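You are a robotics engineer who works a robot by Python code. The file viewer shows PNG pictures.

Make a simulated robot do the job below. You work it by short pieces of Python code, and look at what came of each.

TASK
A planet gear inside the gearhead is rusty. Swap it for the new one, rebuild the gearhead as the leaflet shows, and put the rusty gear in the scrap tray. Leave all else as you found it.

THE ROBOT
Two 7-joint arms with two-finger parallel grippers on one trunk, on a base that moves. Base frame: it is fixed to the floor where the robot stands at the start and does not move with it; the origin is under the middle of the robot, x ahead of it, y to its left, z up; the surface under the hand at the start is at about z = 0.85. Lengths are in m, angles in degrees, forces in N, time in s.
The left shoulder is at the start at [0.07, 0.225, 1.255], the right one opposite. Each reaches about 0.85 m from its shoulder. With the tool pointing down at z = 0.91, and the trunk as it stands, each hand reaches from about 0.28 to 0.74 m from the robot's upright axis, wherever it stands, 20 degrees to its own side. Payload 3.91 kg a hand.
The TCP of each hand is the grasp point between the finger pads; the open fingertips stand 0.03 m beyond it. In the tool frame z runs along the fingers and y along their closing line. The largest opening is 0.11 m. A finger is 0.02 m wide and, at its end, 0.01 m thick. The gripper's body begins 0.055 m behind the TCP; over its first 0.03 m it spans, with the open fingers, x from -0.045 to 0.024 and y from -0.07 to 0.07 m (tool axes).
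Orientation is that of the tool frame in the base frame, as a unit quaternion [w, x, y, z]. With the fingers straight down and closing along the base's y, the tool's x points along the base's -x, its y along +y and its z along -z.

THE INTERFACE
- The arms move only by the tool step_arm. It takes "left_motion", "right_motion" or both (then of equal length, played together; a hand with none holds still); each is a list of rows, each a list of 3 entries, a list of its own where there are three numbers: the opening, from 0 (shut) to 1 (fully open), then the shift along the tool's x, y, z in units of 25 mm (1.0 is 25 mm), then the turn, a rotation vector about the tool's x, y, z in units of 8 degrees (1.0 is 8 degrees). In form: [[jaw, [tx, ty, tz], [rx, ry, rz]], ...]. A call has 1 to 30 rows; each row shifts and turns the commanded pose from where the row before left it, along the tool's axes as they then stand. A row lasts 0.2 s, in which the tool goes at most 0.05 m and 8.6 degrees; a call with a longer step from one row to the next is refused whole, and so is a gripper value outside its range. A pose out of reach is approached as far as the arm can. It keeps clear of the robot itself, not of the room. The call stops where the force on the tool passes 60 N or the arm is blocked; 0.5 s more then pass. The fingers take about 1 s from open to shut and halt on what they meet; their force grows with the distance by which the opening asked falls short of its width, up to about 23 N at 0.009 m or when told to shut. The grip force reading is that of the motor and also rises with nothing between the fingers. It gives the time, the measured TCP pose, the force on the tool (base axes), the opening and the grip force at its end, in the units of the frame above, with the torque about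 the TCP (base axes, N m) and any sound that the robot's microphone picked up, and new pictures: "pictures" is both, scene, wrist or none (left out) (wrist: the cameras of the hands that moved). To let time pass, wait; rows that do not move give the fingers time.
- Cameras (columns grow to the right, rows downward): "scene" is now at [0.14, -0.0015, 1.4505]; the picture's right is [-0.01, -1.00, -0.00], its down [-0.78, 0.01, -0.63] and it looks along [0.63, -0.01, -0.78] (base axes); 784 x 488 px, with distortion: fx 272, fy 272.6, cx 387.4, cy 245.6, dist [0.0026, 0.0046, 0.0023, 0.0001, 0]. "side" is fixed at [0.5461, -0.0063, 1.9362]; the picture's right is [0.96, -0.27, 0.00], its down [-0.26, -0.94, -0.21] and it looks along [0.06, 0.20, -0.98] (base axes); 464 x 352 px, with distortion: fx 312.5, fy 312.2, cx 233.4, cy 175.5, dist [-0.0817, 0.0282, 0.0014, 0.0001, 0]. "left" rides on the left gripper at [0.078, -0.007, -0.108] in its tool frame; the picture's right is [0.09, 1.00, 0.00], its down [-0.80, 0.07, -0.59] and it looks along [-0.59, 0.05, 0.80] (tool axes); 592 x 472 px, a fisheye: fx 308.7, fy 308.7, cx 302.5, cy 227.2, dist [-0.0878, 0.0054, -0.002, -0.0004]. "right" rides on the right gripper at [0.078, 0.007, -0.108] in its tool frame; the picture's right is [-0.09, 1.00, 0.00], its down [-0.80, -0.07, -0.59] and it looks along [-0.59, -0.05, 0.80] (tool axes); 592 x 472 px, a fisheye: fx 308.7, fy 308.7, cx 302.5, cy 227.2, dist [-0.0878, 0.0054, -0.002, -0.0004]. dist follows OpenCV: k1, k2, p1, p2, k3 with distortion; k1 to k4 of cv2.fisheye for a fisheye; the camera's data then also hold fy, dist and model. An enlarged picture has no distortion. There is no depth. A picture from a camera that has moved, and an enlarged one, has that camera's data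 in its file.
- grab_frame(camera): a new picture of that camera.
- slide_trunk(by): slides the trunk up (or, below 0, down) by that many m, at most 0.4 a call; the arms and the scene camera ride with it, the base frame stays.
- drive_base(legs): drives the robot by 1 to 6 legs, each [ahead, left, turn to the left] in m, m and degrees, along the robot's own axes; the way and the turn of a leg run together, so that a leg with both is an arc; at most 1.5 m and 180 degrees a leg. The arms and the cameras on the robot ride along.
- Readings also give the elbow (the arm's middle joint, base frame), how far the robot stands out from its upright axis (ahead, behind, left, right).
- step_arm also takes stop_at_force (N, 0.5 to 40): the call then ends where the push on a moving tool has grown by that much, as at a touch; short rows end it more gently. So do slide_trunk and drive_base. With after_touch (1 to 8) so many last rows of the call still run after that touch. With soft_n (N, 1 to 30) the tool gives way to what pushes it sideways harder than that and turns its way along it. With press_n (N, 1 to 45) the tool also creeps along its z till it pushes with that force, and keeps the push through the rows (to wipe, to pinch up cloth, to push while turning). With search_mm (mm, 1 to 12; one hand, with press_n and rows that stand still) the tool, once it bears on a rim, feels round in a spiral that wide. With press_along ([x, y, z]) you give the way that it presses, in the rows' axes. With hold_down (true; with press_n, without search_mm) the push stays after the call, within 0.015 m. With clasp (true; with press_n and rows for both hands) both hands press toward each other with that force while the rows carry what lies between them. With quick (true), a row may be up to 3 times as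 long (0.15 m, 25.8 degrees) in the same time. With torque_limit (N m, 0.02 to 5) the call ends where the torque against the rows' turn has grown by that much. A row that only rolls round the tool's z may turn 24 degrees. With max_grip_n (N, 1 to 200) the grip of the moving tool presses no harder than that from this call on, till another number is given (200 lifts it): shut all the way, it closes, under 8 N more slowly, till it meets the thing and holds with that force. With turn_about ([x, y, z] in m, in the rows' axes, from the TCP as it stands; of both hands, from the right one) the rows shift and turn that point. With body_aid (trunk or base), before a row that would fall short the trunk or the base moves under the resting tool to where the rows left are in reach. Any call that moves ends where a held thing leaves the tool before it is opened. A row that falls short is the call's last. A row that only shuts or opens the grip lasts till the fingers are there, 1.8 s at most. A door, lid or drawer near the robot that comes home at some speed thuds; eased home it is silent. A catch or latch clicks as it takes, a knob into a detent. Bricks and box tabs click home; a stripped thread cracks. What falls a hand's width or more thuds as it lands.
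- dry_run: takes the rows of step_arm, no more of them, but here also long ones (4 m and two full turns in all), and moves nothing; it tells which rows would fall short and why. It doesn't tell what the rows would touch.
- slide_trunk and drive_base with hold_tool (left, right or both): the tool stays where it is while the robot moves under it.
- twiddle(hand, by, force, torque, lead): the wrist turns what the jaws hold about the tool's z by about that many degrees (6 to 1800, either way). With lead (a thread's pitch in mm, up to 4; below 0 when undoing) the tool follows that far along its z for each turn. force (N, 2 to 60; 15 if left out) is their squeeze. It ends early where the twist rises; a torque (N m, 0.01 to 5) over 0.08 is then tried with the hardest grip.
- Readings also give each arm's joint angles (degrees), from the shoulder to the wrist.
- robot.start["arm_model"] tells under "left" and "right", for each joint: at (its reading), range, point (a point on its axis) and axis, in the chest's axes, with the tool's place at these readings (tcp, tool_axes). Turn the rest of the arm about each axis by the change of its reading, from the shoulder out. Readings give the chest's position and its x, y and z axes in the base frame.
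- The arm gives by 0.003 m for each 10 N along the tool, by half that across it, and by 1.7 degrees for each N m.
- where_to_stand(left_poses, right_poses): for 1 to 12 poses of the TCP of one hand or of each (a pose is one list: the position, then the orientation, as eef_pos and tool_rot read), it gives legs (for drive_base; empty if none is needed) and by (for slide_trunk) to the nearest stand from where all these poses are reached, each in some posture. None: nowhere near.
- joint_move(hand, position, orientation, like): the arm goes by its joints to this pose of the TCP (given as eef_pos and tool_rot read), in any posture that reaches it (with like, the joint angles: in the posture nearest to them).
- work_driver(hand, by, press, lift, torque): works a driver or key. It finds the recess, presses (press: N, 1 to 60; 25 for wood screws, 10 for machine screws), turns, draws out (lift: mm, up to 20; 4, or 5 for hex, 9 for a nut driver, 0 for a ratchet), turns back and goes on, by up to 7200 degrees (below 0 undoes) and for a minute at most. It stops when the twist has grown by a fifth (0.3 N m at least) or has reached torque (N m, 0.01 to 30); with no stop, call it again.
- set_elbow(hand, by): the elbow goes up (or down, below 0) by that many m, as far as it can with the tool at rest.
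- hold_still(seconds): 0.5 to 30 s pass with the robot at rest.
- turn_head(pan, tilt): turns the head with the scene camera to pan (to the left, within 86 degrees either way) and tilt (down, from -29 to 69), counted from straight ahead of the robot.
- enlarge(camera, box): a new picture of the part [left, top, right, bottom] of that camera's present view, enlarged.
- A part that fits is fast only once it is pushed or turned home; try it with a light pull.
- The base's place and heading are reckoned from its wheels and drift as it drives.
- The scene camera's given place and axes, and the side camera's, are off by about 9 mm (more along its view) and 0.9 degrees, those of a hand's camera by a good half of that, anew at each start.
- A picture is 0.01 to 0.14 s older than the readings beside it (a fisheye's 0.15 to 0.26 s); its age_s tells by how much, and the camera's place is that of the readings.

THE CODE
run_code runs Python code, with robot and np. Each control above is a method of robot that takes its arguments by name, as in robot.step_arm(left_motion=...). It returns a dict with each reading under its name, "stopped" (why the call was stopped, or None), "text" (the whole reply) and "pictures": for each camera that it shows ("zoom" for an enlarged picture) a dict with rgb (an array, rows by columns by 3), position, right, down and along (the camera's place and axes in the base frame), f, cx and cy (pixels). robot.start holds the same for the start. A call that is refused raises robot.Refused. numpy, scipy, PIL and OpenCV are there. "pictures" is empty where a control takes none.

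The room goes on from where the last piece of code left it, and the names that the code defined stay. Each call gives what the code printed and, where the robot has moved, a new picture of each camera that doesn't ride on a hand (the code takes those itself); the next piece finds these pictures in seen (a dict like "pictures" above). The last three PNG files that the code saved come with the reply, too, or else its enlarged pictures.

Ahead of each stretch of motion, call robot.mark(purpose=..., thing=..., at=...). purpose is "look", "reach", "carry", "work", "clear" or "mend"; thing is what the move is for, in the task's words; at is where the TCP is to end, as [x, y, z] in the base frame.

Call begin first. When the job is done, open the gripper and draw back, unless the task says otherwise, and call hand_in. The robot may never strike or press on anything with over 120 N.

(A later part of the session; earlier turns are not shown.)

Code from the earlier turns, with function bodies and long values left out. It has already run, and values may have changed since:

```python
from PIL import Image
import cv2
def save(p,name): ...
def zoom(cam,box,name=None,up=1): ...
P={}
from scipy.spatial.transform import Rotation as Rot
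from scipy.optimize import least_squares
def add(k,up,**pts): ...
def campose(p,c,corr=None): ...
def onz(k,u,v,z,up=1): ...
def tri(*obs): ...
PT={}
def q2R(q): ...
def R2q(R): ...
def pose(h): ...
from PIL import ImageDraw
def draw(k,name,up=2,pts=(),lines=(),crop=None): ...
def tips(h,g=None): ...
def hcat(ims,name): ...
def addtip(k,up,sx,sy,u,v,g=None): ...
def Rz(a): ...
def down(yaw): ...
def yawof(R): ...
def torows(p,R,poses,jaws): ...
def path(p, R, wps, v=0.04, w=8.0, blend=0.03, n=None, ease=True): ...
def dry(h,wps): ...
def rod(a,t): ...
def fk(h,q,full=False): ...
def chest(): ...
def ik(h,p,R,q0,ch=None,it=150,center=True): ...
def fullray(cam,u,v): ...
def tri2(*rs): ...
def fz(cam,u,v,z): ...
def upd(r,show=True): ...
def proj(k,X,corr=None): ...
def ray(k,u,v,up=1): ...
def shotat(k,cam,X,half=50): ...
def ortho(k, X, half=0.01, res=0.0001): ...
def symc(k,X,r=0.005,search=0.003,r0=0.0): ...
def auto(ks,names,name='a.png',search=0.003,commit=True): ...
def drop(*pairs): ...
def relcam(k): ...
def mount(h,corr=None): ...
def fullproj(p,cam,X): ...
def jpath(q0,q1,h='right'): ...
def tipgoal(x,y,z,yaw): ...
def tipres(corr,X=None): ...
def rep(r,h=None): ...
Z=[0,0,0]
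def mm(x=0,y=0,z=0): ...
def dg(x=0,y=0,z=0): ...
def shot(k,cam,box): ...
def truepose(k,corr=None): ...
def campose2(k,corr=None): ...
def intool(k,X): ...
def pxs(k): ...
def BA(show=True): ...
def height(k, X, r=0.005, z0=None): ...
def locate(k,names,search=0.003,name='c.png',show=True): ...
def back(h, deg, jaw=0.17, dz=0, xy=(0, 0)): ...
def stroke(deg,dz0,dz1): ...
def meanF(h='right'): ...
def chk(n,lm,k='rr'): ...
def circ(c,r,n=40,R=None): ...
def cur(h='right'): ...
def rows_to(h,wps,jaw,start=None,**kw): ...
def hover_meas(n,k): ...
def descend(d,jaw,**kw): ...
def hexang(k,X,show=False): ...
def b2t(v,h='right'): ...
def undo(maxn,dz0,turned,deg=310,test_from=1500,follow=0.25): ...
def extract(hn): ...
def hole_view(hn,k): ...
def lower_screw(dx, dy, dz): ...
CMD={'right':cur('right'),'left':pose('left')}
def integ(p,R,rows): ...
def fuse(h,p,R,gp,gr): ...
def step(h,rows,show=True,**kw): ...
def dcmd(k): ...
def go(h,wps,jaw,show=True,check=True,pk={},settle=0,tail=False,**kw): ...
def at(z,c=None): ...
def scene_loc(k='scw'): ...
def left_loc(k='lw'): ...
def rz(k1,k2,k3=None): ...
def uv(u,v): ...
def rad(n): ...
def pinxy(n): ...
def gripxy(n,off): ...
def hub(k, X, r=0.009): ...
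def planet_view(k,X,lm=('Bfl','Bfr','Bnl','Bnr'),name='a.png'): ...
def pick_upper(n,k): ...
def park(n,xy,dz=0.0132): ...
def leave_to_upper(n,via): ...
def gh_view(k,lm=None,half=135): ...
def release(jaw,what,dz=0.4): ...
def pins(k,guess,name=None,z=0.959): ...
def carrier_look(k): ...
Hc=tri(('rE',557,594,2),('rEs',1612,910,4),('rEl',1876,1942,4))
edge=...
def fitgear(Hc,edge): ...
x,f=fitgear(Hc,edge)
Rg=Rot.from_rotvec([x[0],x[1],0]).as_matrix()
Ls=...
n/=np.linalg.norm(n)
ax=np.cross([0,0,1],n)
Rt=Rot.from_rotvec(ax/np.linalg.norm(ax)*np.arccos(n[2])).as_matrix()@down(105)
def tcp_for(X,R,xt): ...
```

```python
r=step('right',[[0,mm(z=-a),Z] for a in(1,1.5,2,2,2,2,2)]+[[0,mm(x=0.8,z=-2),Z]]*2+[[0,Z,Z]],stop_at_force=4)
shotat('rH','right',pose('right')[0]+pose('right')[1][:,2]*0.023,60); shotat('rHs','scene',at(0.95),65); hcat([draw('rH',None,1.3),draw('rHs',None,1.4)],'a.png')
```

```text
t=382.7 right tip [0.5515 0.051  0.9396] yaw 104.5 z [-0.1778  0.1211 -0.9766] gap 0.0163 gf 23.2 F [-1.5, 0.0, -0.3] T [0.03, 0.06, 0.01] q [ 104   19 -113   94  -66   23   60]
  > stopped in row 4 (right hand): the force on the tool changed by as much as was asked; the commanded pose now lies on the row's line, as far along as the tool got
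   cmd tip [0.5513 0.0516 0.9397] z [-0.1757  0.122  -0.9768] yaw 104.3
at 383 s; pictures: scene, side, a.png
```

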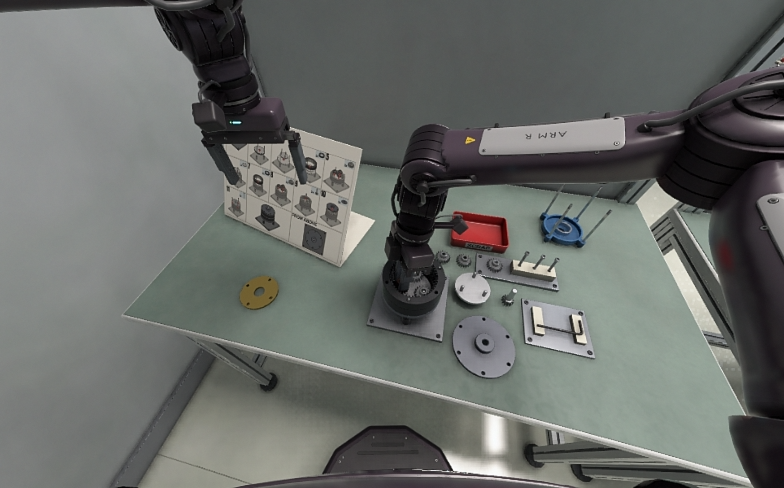

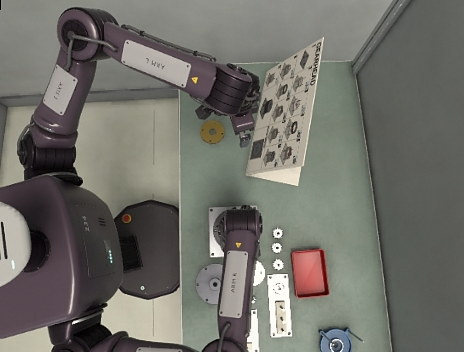

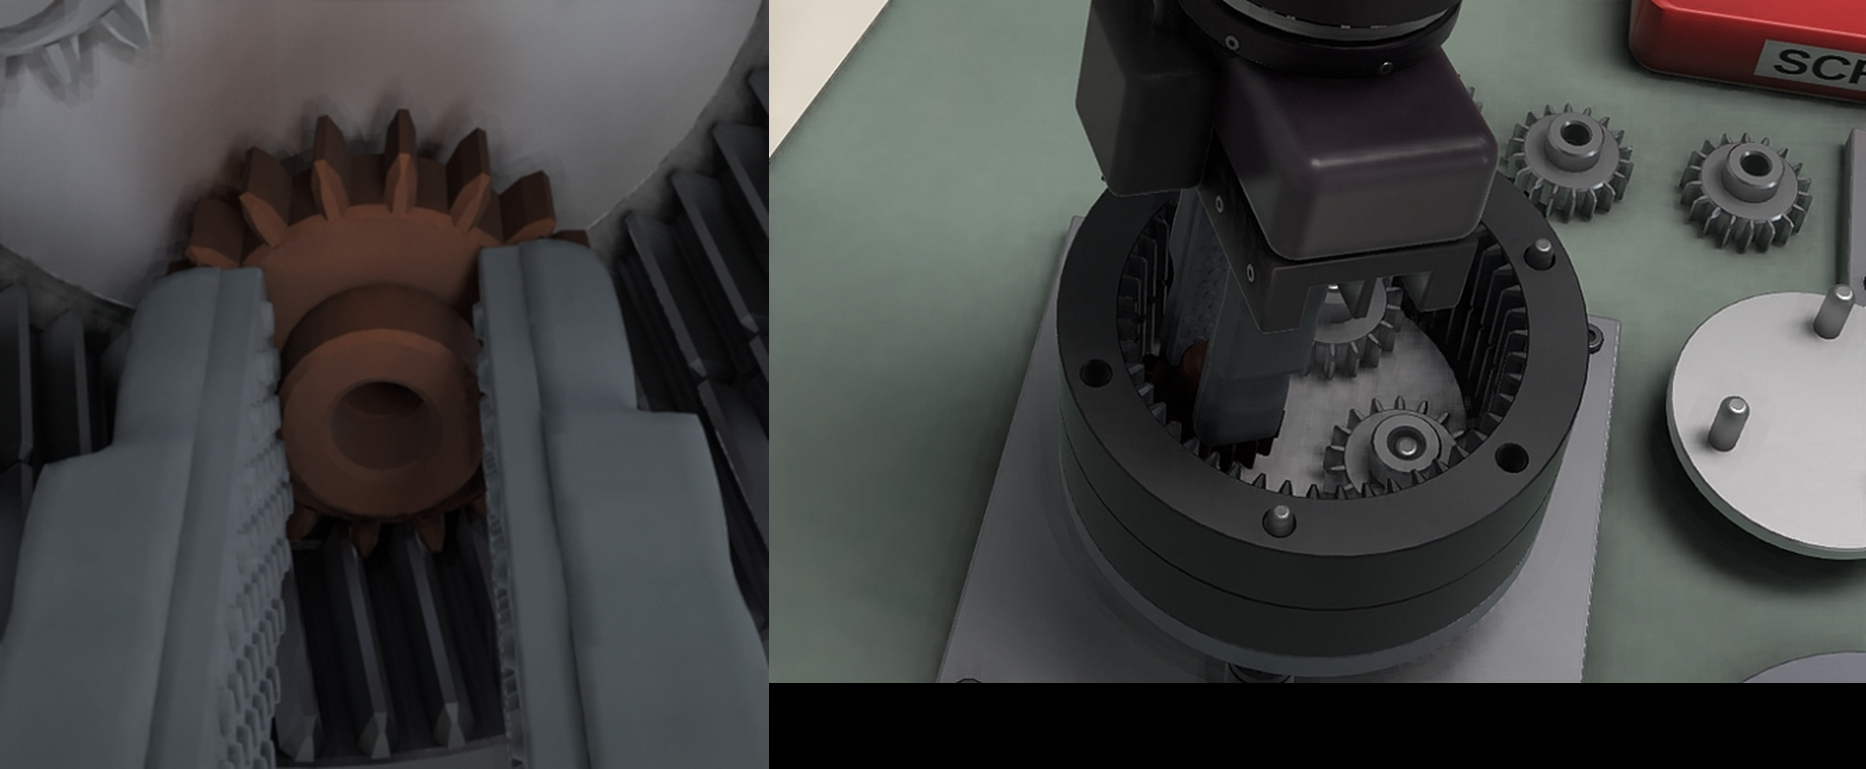

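```python
def rows_about(h,pt,moves):
    # moves: list of (jaw, base-frame shift of the point, base-frame rotvec in deg)
    p,R=CMD[h]; X=p+R@pt; poses=[];j=[]; Rr=R
    for jaw,d,w in moves:
        X=X+np.array(d); Rr=Rot.from_rotvec(w,degrees=True).as_matrix()@Rr; poses.append((X-Rr@pt,Rr)); j.append(jaw)
    return torows(p,R,poses,j)
w=-ax/np.linalg.norm(ax)
dirn=np.array([0.09,-0.09,1.0])
r=step('right',rows_about('right',np.array([-0.002,0,0.042]),[(0,dirn*a/1000,w*0.8) for a in(0.5,1,1.5,1.5,2,2,2,2)]+[(0,Z,Z)]*2),stop_at_force=8)
shotat('rH','right',pose('right')[0]+pose('right')[1][:,2]*0.023,60); shotat('rHs','scene',at(0.95),65); hcat([draw('rH',None,1.3),draw('rHs',None,1.4)],'a.png')
```

```text
t=384.9 right tip [0.5526 0.05   0.9527] yaw 105.0 z [-0.0857  0.0556 -0.9948] gap 0.0163 gf 23.4 F [-1.7, -1.3, -1.0] T [-0.03, 0.04, 0.04] q [ 106   18 -112   98  -69   18   65]
  > left_mean force: [-0.2, -0.04, -0.35]
  > right_mean force: [-2.04, -1.47, -1.22]
   cmd tip [0.5514 0.0511 0.9526] z [-0.0853  0.0587 -0.9946] yaw 104.9
at 385 s; pictures: scene, side, a.png
```

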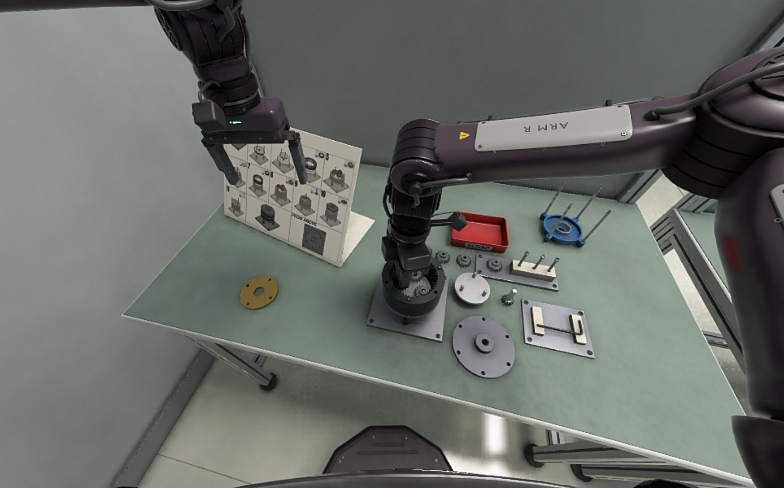

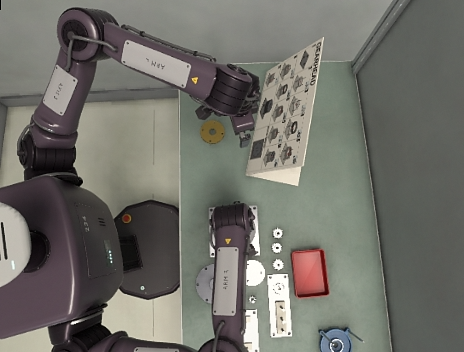

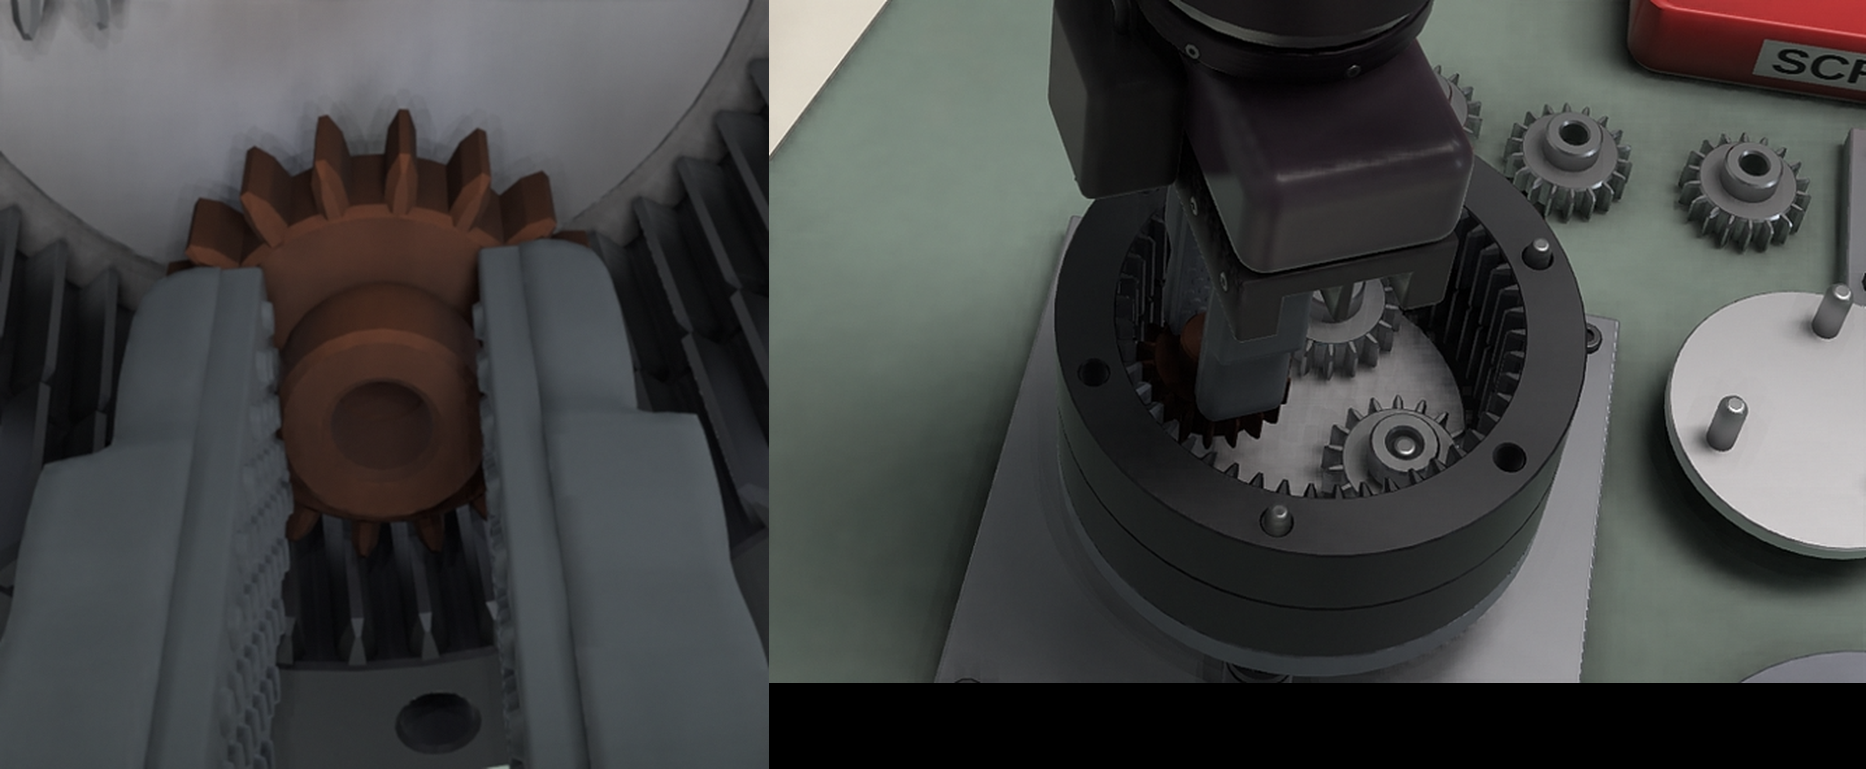

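```python
p,R=CMD['right']; tp=p+R[:,2]*0.03; inw=np.r_[-rad('A'),0]
TR=np.array([0.752,-0.172])
robot.mark(purpose='carry',thing='rusty planet gear to the scrap tray',at=[TR[0],TR[1],0.897])
a=tp+inw*0.007+[-0.001,0,0.004]
r=go('right',[(p+inw*0.007+[-0.001,0,0.004],R),tipgoal(a[0],a[1],0.985,106.4)],0,pk=dict(v=0.005,w=2,blend=0.004),stop_at_force=7)
if not r['stopped']:
    r=go('right',[tipgoal(a[0],a[1],1.003,110),tipgoal(TR[0],TR[1],0.995,166.4),tipgoal(TR[0],TR[1],0.873,166.4)],0,pk=dict(v=0.032,blend=0.04))
    r=step('right',[[0,mm(z=1.5),Z]]*10,stop_at_force=2.5)
shotat('rI','right',pose('right')[0]+[0,0,-0.03],120); draw('rI','a.png',1.3)
shotat('n_t','side',at(0.94),39); shotat('n_s','scene',at(0.94),65); scene_loc(); draw('n_t','b.png',4,crop=(400,180,1480,1260))
```

```text
t=387.4 right tip [0.553  0.0434 0.9863] yaw 106.4 z [-0.0044  0.0008 -1.    ] gap 0.0163 gf 22.7 F [0.2, 0.6, -1.7] T [0.02, 0.04, -0.05] q [ 114   17 -113  103  -69   19   68]
   cmd tip [0.5524 0.0443 0.9851] z [-0.0005  0.0001 -1.    ] yaw 106.4
t=391.6 right tip [ 0.7541 -0.1732  0.8738] yaw 166.3 z [ 0.0042  0.0015 -1.    ] gap 0.0163 gf 23.0 F [-0.5, 0.1, -0.3] T [-0.03, -0.01, 0.03] q [  92   17 -127   43  -64   27  -44]
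   cmd tip [ 0.7522 -0.1721  0.8731] z [ 0.0005  0.0002 -1.    ] yaw 166.4
t=393.4 right tip [ 0.7547 -0.1731  0.8664] yaw 166.3 z [ 0.0042  0.0015 -1.    ] gap 0.0163 gf 23.3 F [0.6, -0.2, -1.2] T [0.01, -0.01, 0.0] q [  91   16 -127   42  -64   27  -45]
  > stopped in row 7 (right hand): the force on the tool changed by as much as was asked; the commanded pose now lies on the row's line, as far along as the tool got
   cmd tip [ 0.7522 -0.1721  0.8664] z [ 0.0005  0.0002 -1.    ] yaw 166.4
locate scw corr [-0.2 -0.  -0.1] [-0.    0.04  0.03] Bnl:0.2 Bnr:0.2 Hnl:0.1 Hfl:0.1 Hnr:0.1 Kfl:0.1
at 393 s; pictures: scene, side, a.png, b.png
```

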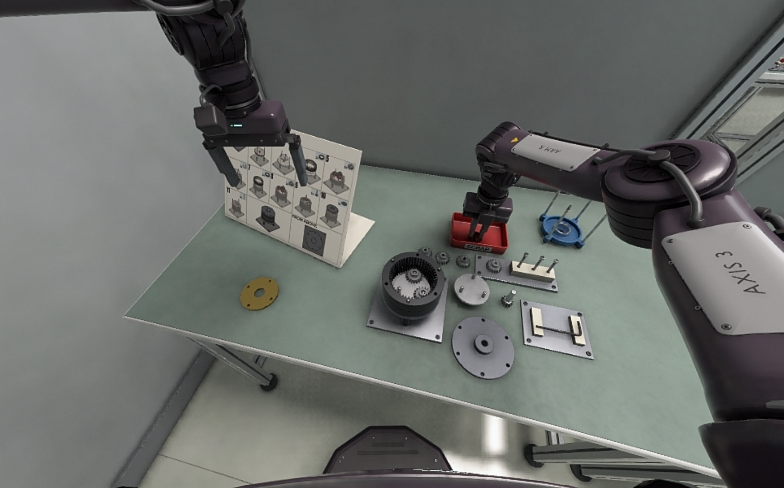

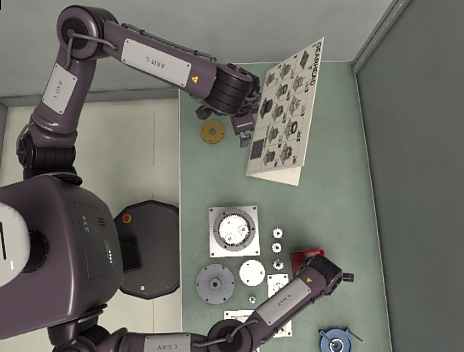

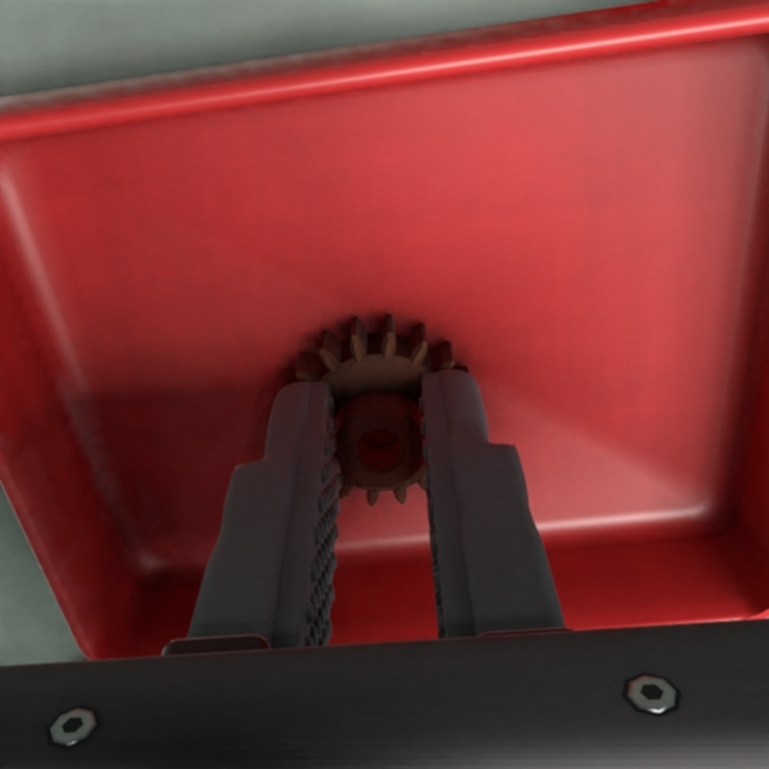

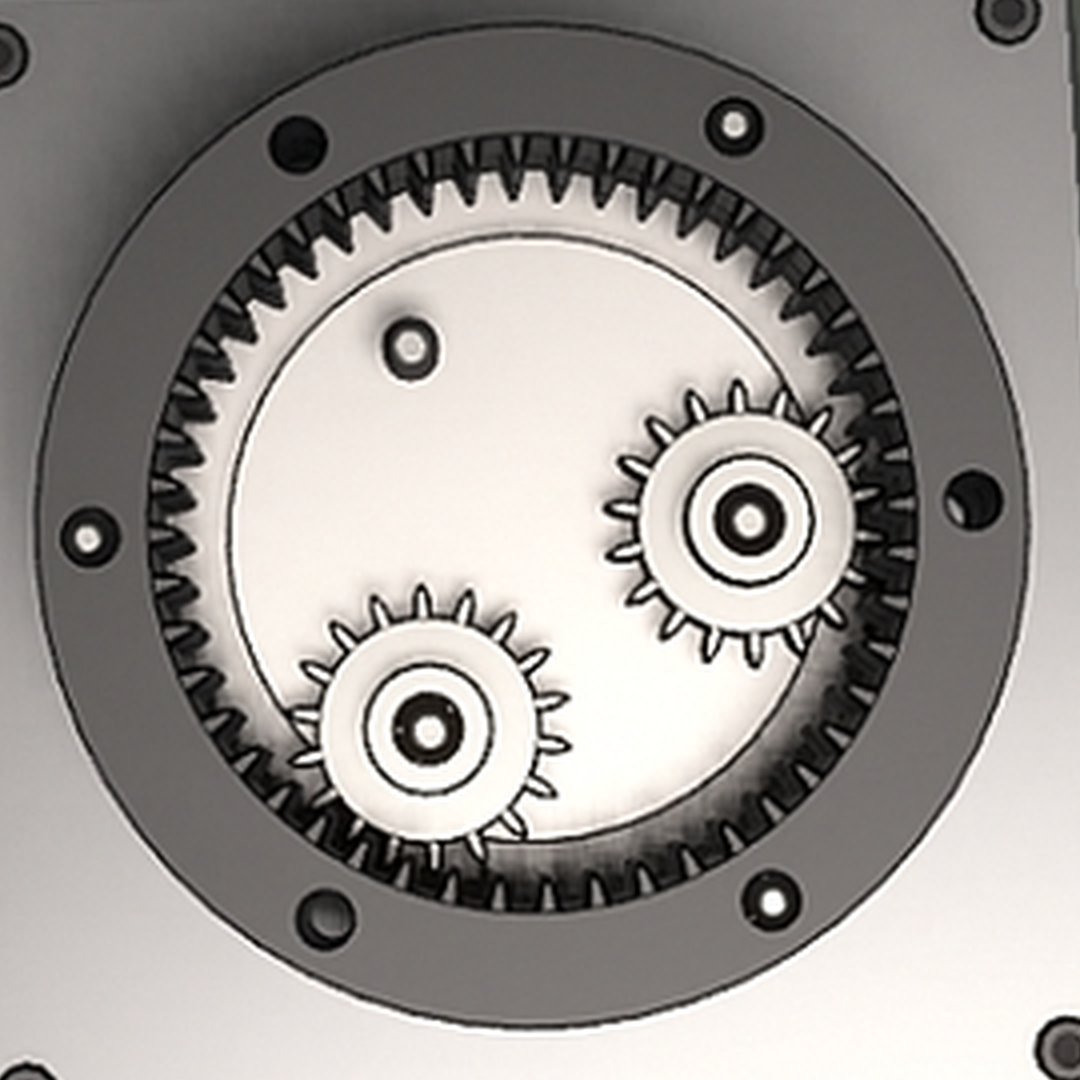

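```python
shotat('g_sc','scene',PT['G'],30); shotat('g_sd','side',PT['G'],30); shot('g_r','right',[0,0,592,472])
hcat([Image.fromarray(P[k]['rgb']).resize((600,int(600*P[k]['rgb'].shape[0]/P[k]['rgb'].shape[1]))) for k in ['g_sc','g_sd','g_r']],'a.png')
```

```text
at 393 s; pictures: a.png
```

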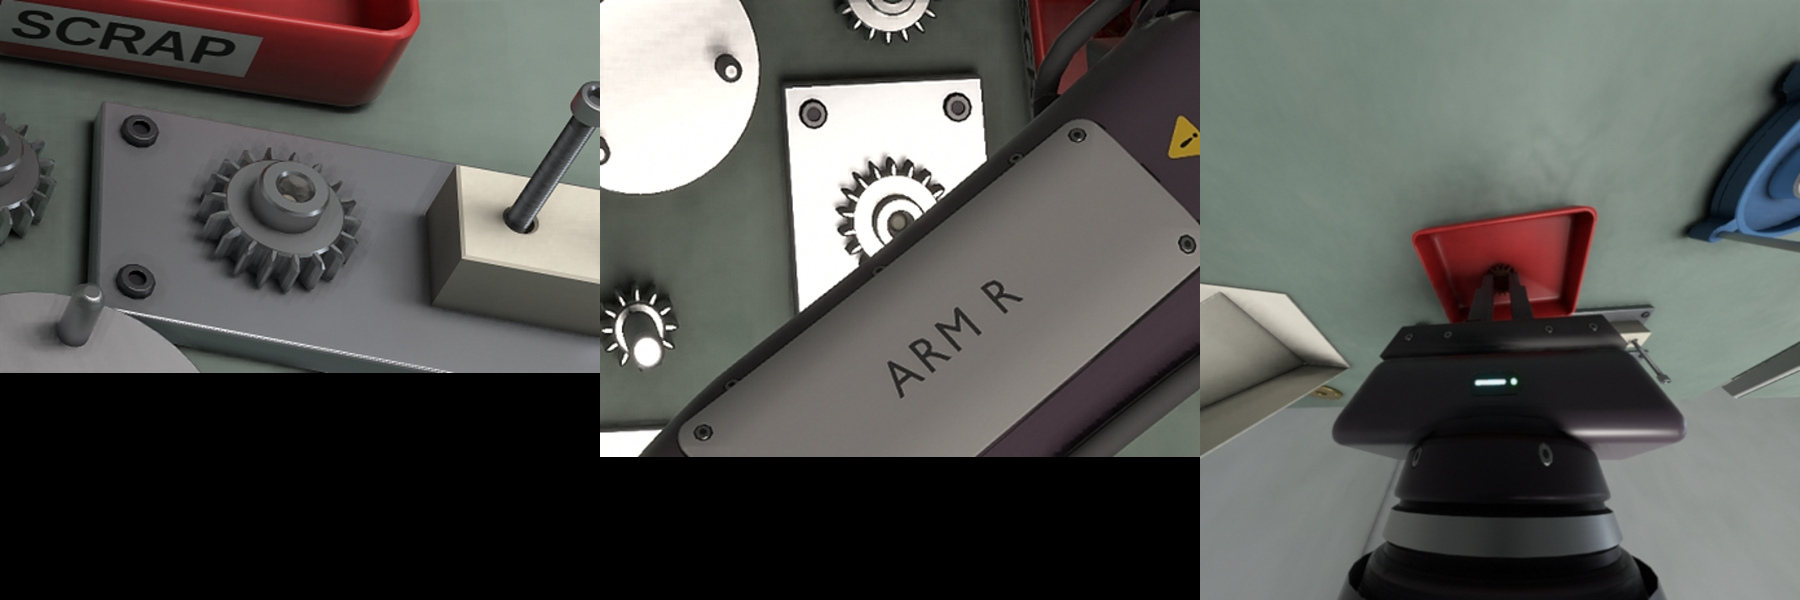

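```python
scene_loc()
Gc=hub('g_sc',PT['G']); print(Gc,PT['G'])
def gearview(k,X,half=0.024,res=0.00006,ph=None,N=18,r=(0.0155,0.0215),col='lime'):
    t=Image.fromarray(ortho(k,X,half,res)); d=ImageDraw.Draw(t); n=t.width//2
    if ph is not None:
        for i in range(N):
            a=np.radians(ph+360/N*i); c,s=np.cos(a),np.sin(a)
            d.line([n-s*r[0]/res,n-c*r[0]/res,n-s*r[1]/res,n-c*r[1]/res],fill=col)
    d.line([n-6,n,n+6,n],fill='red'); d.line([n,n-6,n,n+6],fill='red')
    return t
def harm(k,X,N=18,r=(0.0165,0.019),a0=0,a1=360):
    th=np.radians(np.arange(a0,a1,0.5)); rs=np.linspace(r[0],r[1],8)
    W=np.stack([X[0]+np.outer(rs,np.cos(th)),X[1]+np.outer(rs,np.sin(th)),np.full((8,len(th)),X[2])],-1)
    uv=proj(k,W).astype('float32'); g=cv2.remap(P[k]['rgb'],uv[...,0],uv[...,1],cv2.INTER_LINEAR).astype(float).mean((0,2))
    g=np.log(g+20); g-=g.mean(); c=(g*np.exp(1j*N*th)).mean()
    return np.degrees(np.angle(c))/N%(360/N),abs(c)
X=np.r_[Gc[:2],0.8725]
print(harm('g_sc',X))
for a in range(0,360,60): print(a,harm('g_sc',X,a0=a,a1=a+60))
hcat([gearview('g_sc',X,ph=harm('g_sc',X)[0]),gearview('g_sd',X,ph=harm('g_sc',X)[0])],'a.png')
shotat('l_sd','side',at(0.925),30)
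gearview('l_sd',at(0.9255),0.055,0.0001).save('b.png')
```

```text
locate scw corr [-0.2 -0.  -0.1] [-0.01  0.04  0.03] Bnl:0.2 Bnr:0.2 Hnl:0.2 Hfl:0.1 Hnr:0.1 Kfl:0.1
[ 0.6461 -0.1957  0.8811] [ 0.647  -0.1962  0.8811]
(np.float64(16.84087563317498), np.float64(0.05677796457105345))
0 (np.float64(13.806863821632865), np.float64(0.022546039075355597))
60 (np.float64(19.135292028423507), np.float64(0.15463174641939))
120 (np.float64(16.729433574960836), np.float64(0.10283283152322163))
180 (np.float64(14.268768350256448), np.float64(0.12797292228249918))
240 (np.float64(18.77465884447076), np.float64(0.04303659246209698))
300 (np.float64(8.996303643140653), np.float64(0.01935216677187988))
at 393 s; pictures: a.png, b.png
```

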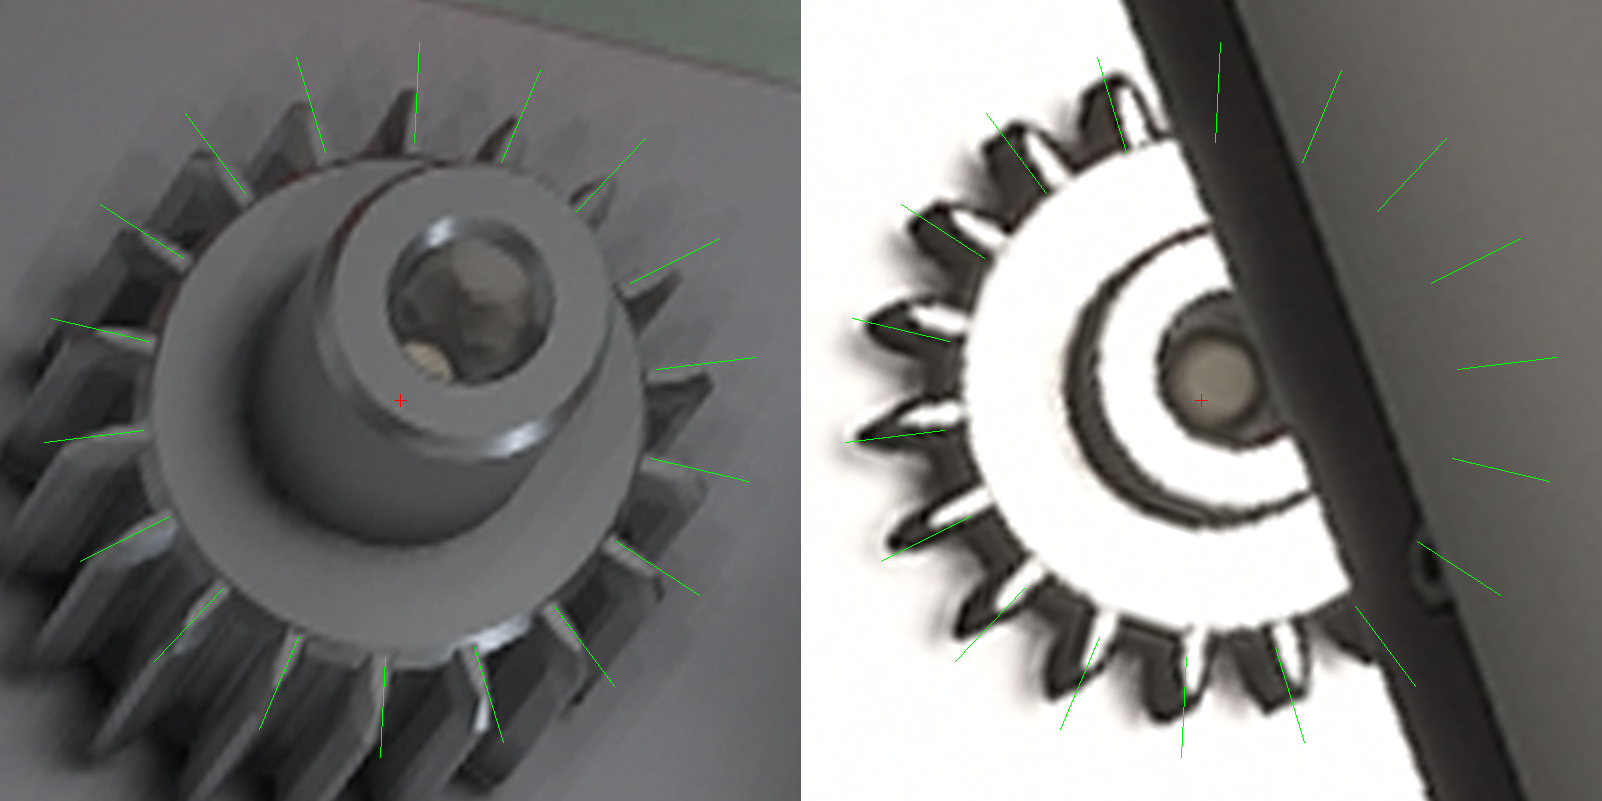

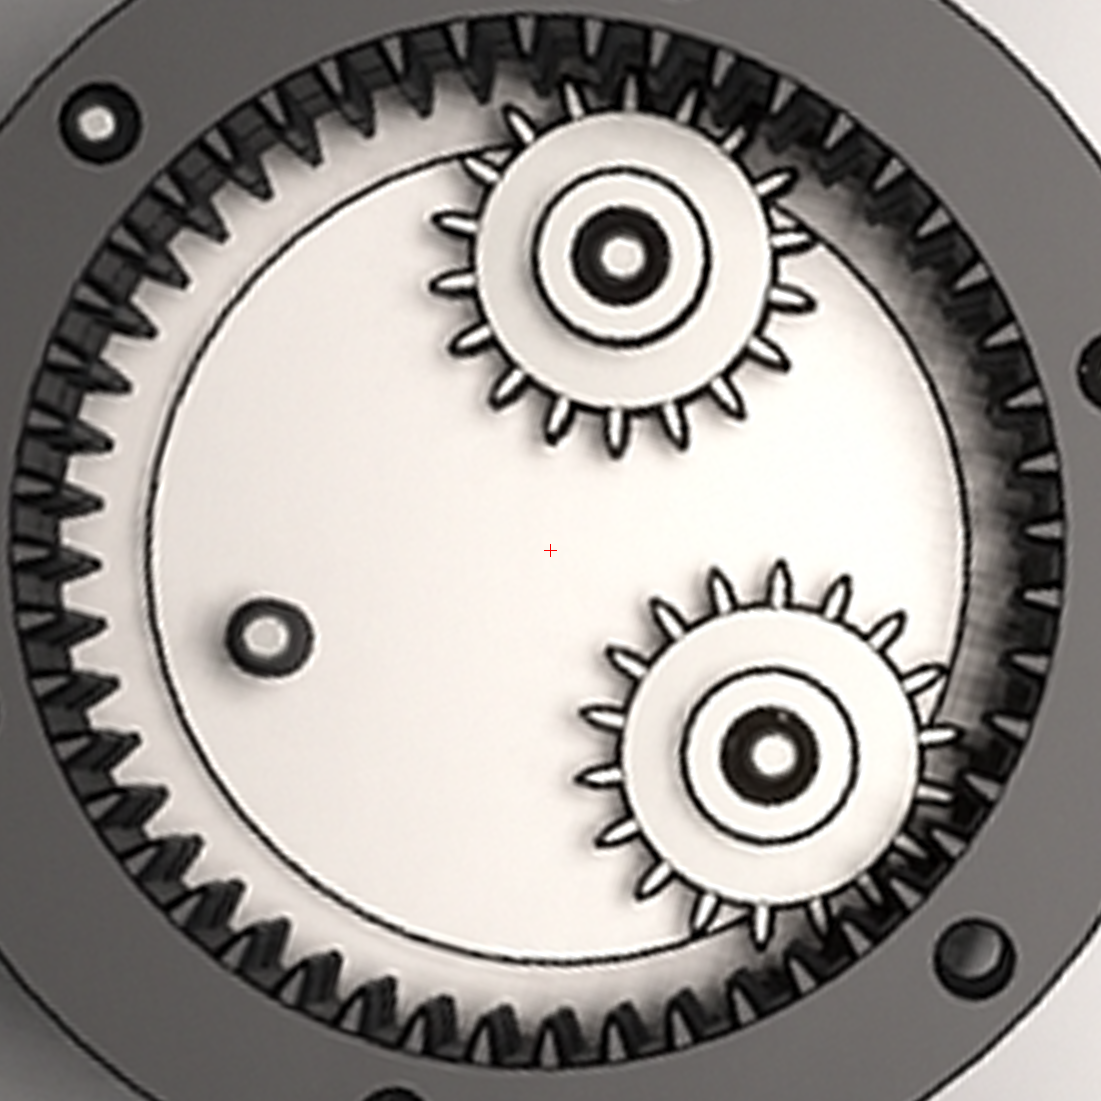

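```python
release(0.25,'rusty gear')
p,R=CMD['right']; Rg=down(106.4)
G0=np.array([0.6464,-0.1959,0.881])
xy=G0[:2]+0.0033*Rg[:2,0]
robot.mark(purpose='reach',thing='new gear',at=[xy[0],xy[1],0.9035])
go('right',[(p+[0,0,0.022],R),(np.array([p[0]-0.015,p[1]-0.003,0.955]),down(160)),(np.r_[xy+[0.012,0.003],0.95],down(112)),tipgoal(*xy,0.892,106.4)],0.25,tail=True,settle=2)
shotat('g_w','right',G0,135); locate('g_w',['Hnl','Hfl','Hnr','Hfr','Kfl','Kfr','Knl']); dcmd('g_w')
shotat('g_z','right',G0,60); Y=hub('g_z',G0); print('hub',Y,intool('g_z',Y)*1000)
draw('g_z','a.png',1.6,lines=[circ(Y,0.0088),circ(Y,0.0049),circ(np.r_[Y[:2],0.8725],0.0152)])
draw('g_w','b.png',1.6)
```

```text
t=398.6 right tip [ 0.6481 -0.199   0.8931] yaw 106.3 z [-0.0024 -0.0032 -1.    ] gap 0.0273 gf 0.1 F [-0.3, -0.1, 0.5] T [0.01, -0.01, 0.02] q [  98   43 -114   83  -72    8   23]
  > left_mean force: [0.12, -0.21, -0.04]
  > right_mean force: [0.13, 0.03, 0.15]
   cmd tip [ 0.6474 -0.1991  0.8921] z [-0.0003 -0.0004 -1.    ] yaw 106.4
locate g_w corr [-1.8 -0.   0. ] [-0.    0.05  0.04] Hnl:0.3 Hfl:0.2 tip [ 0.6463 -0.199   0.8931] z [-0.0032 -0.0032 -1.    ]
true-cmd (tip) mm [-1.1  0.   1. ] rot [-0.16  0.17 -0.08]
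hub [ 0.6472 -0.1969  0.881 ] [-1.7661 -1.5335 42.1232]
at 399 s; pictures: scene, side, c.png, a.png, b.png
```

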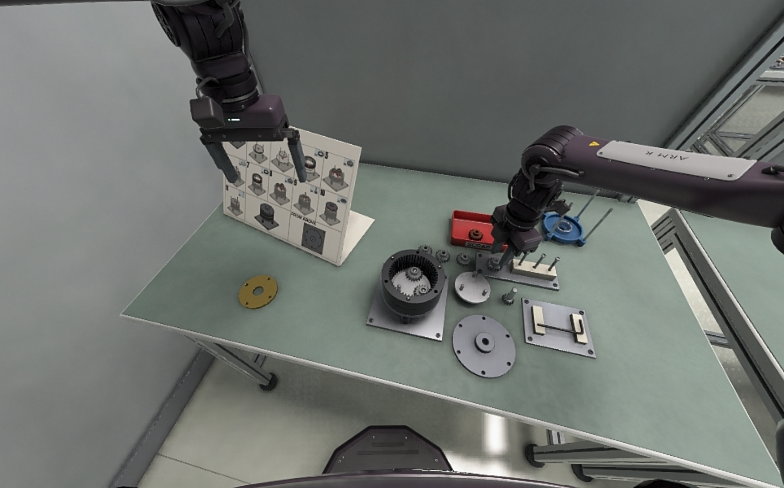

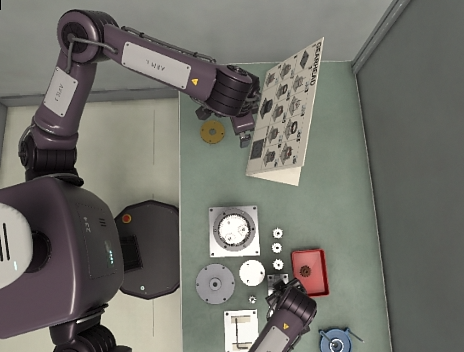

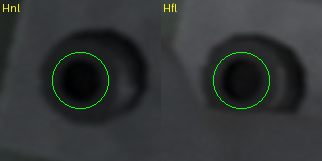

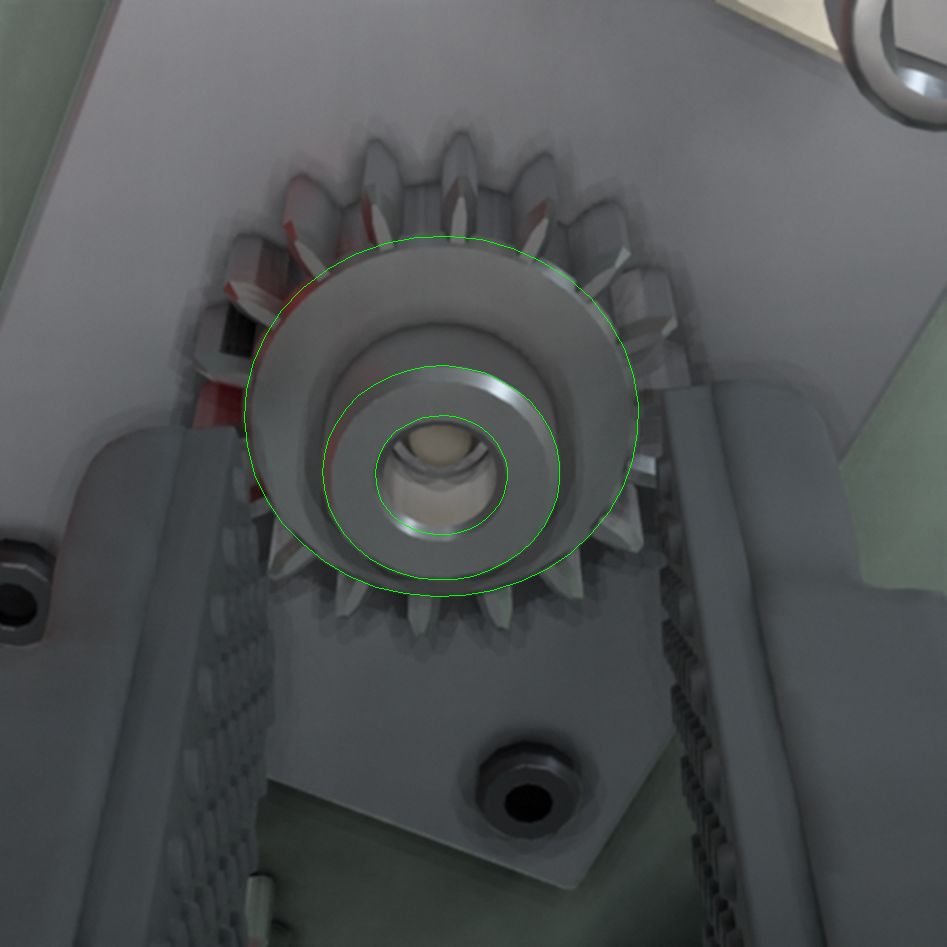

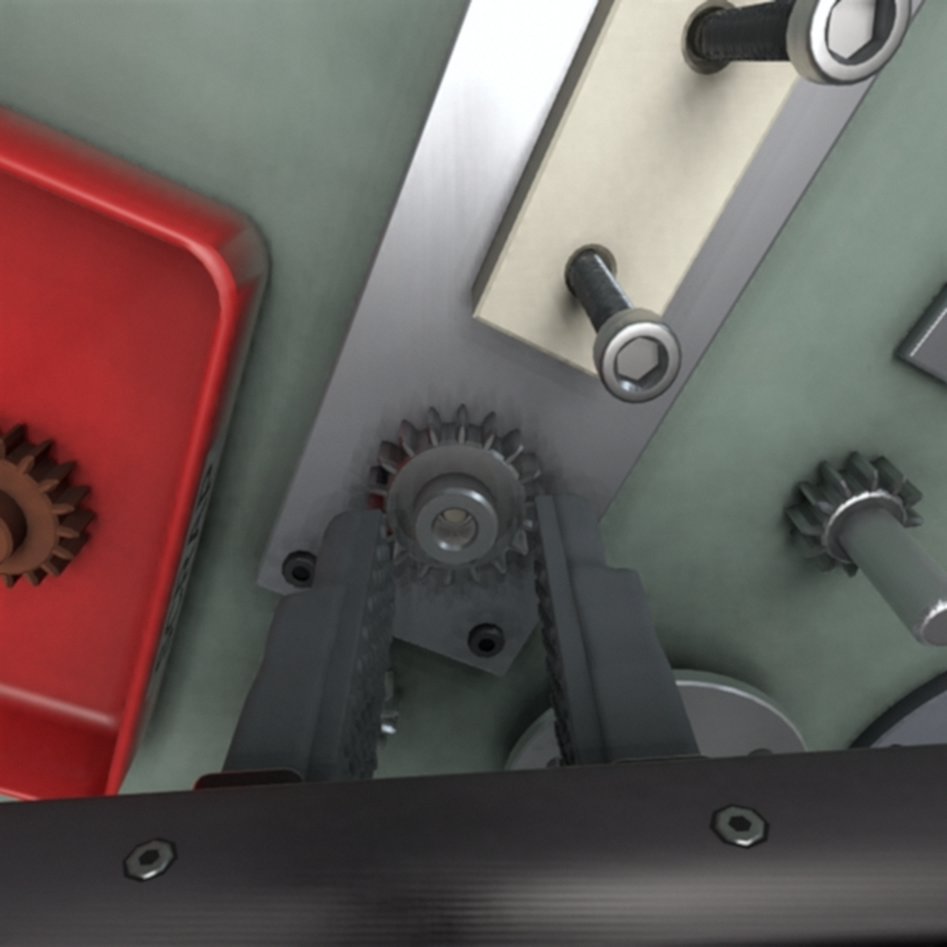

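```python
PT['G']=np.array([0.647,-0.1963,0.8799])
p,R=truepose('g_w'); fuse('right',p,R,0.5,0.3)
xy=PT['G'][:2]+0.003*Rg[:2,0]
r=go('right',[tipgoal(*xy,0.8775,106.4)],0.22,show=False)
r=step('right',[[0.22,mm(z=2),Z]]*5,stop_at_force=2.5)
shotat('g_w','right',G0,135); locate('g_w',['Hnl','Hfl','Hnr','Hfr','Kfl','Kfr','Knl'],name=None); dcmd('g_w')
shotat('g_z','right',G0,60); Y=hub('g_z',PT['G']); print('hub',Y,intool('g_z',Y)*1000)
draw('g_z','a.png',1.6,lines=[circ(Y,0.0088),circ(Y,0.0049),circ(np.r_[Y[:2],0.8715],0.0152)])
```

```text
t=401.0 right tip [ 0.6496 -0.1979  0.8712] yaw 106.4 z [-0.0012 -0.0016 -1.    ] gap 0.024 gf 0.1 F [0.1, 0.2, 0.9] T [-0.03, -0.01, 0.03] q [  95   42 -114   81  -70    7   22]
  > stopped in row 5 (right hand): the force on the tool changed by as much as was asked; the commanded pose now lies on the row's line, as far along as the tool got
   cmd tip [ 0.6479 -0.1992  0.8712] z [-0.0003 -0.     -1.    ] yaw 106.4
locate g_w corr [0. 0. 0.] [0. 0. 0.] Hnl:6.5 Hfl:12.0 tip [ 0.6496 -0.1979  0.8712] z [-0.0012 -0.0016 -1.    ]
true-cmd (tip) mm [1.7 1.2 0. ] rot [-0.09  0.05  0.04]
hub [ 0.6483 -0.1969  0.8799] [-1.3381  0.8822 21.2999]
at 401 s; pictures: scene, side, a.png
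```

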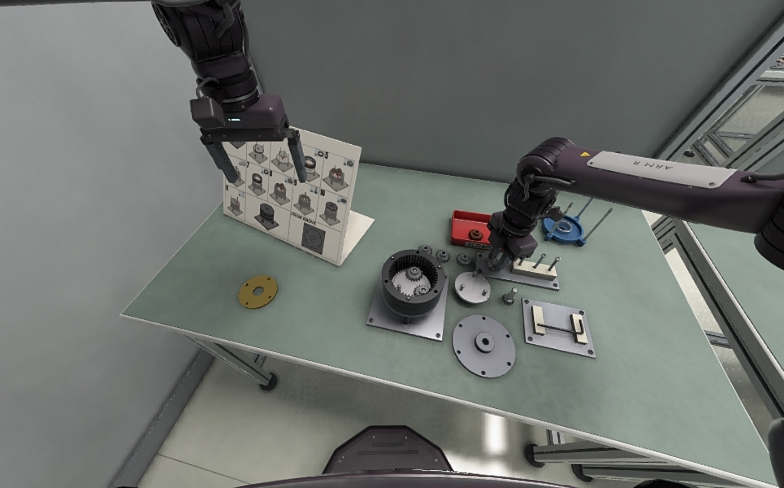

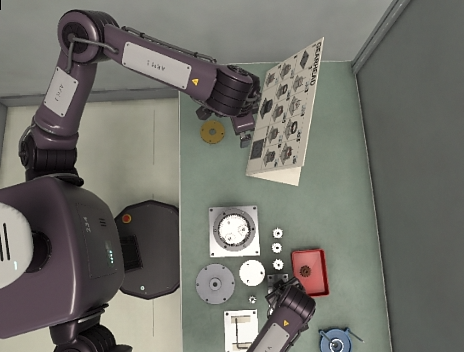

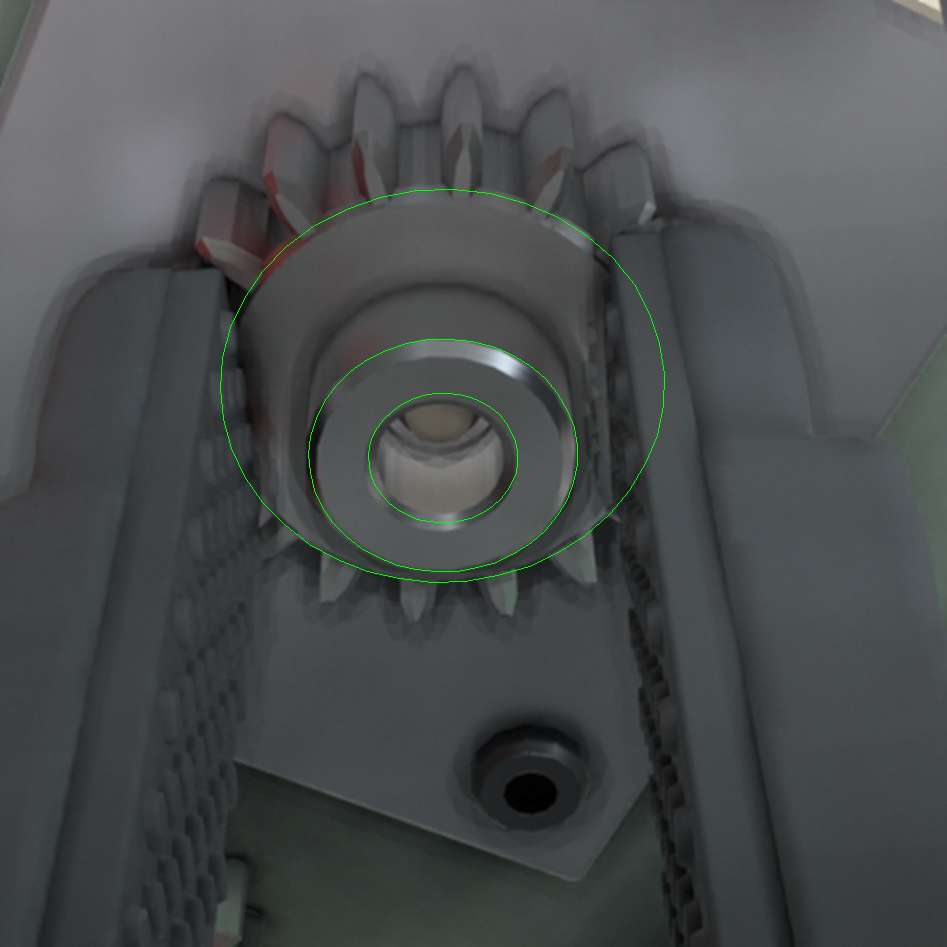

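```python
r=step('right',[[0.2,mm(1.6,0.8,-0.2),Z],[0,Z,Z],[0,Z,Z]])
shotat('g_z','right',G0,60); p,R=truepose('g_z'); Y=hub('g_z',p+R@[-0.003,0,0.0214]); print('hub',Y,intool('g_z',Y)*1000)
draw('g_z','a.png',1.6,lines=[circ(Y,0.0088),circ(Y,0.0049),circ(Y+[0,0,-0.0088],0.0152)])
```

```text
t=402.1 right tip [ 0.6486 -0.2004  0.8708] yaw 106.3 z [-0.0012 -0.0016 -1.    ] gap 0.0167 gf 22.3 F [0.9, 0.9, 2.5] T [0.0, -0.05, 0.01] q [  95   43 -114   81  -70    7   22]
  > left_mean force: [0.13, 0.52, -0.12]
  > right_mean force: [0.16, 0.31, 2.55]
   cmd tip [ 0.6476 -0.201   0.8714] z [-0.0003 -0.     -1.    ] yaw 106.4
hub [ 0.6477 -0.1982  0.8794] [-2.424  0.168 21.401]
at 402 s; pictures: scene, side, a.png
```

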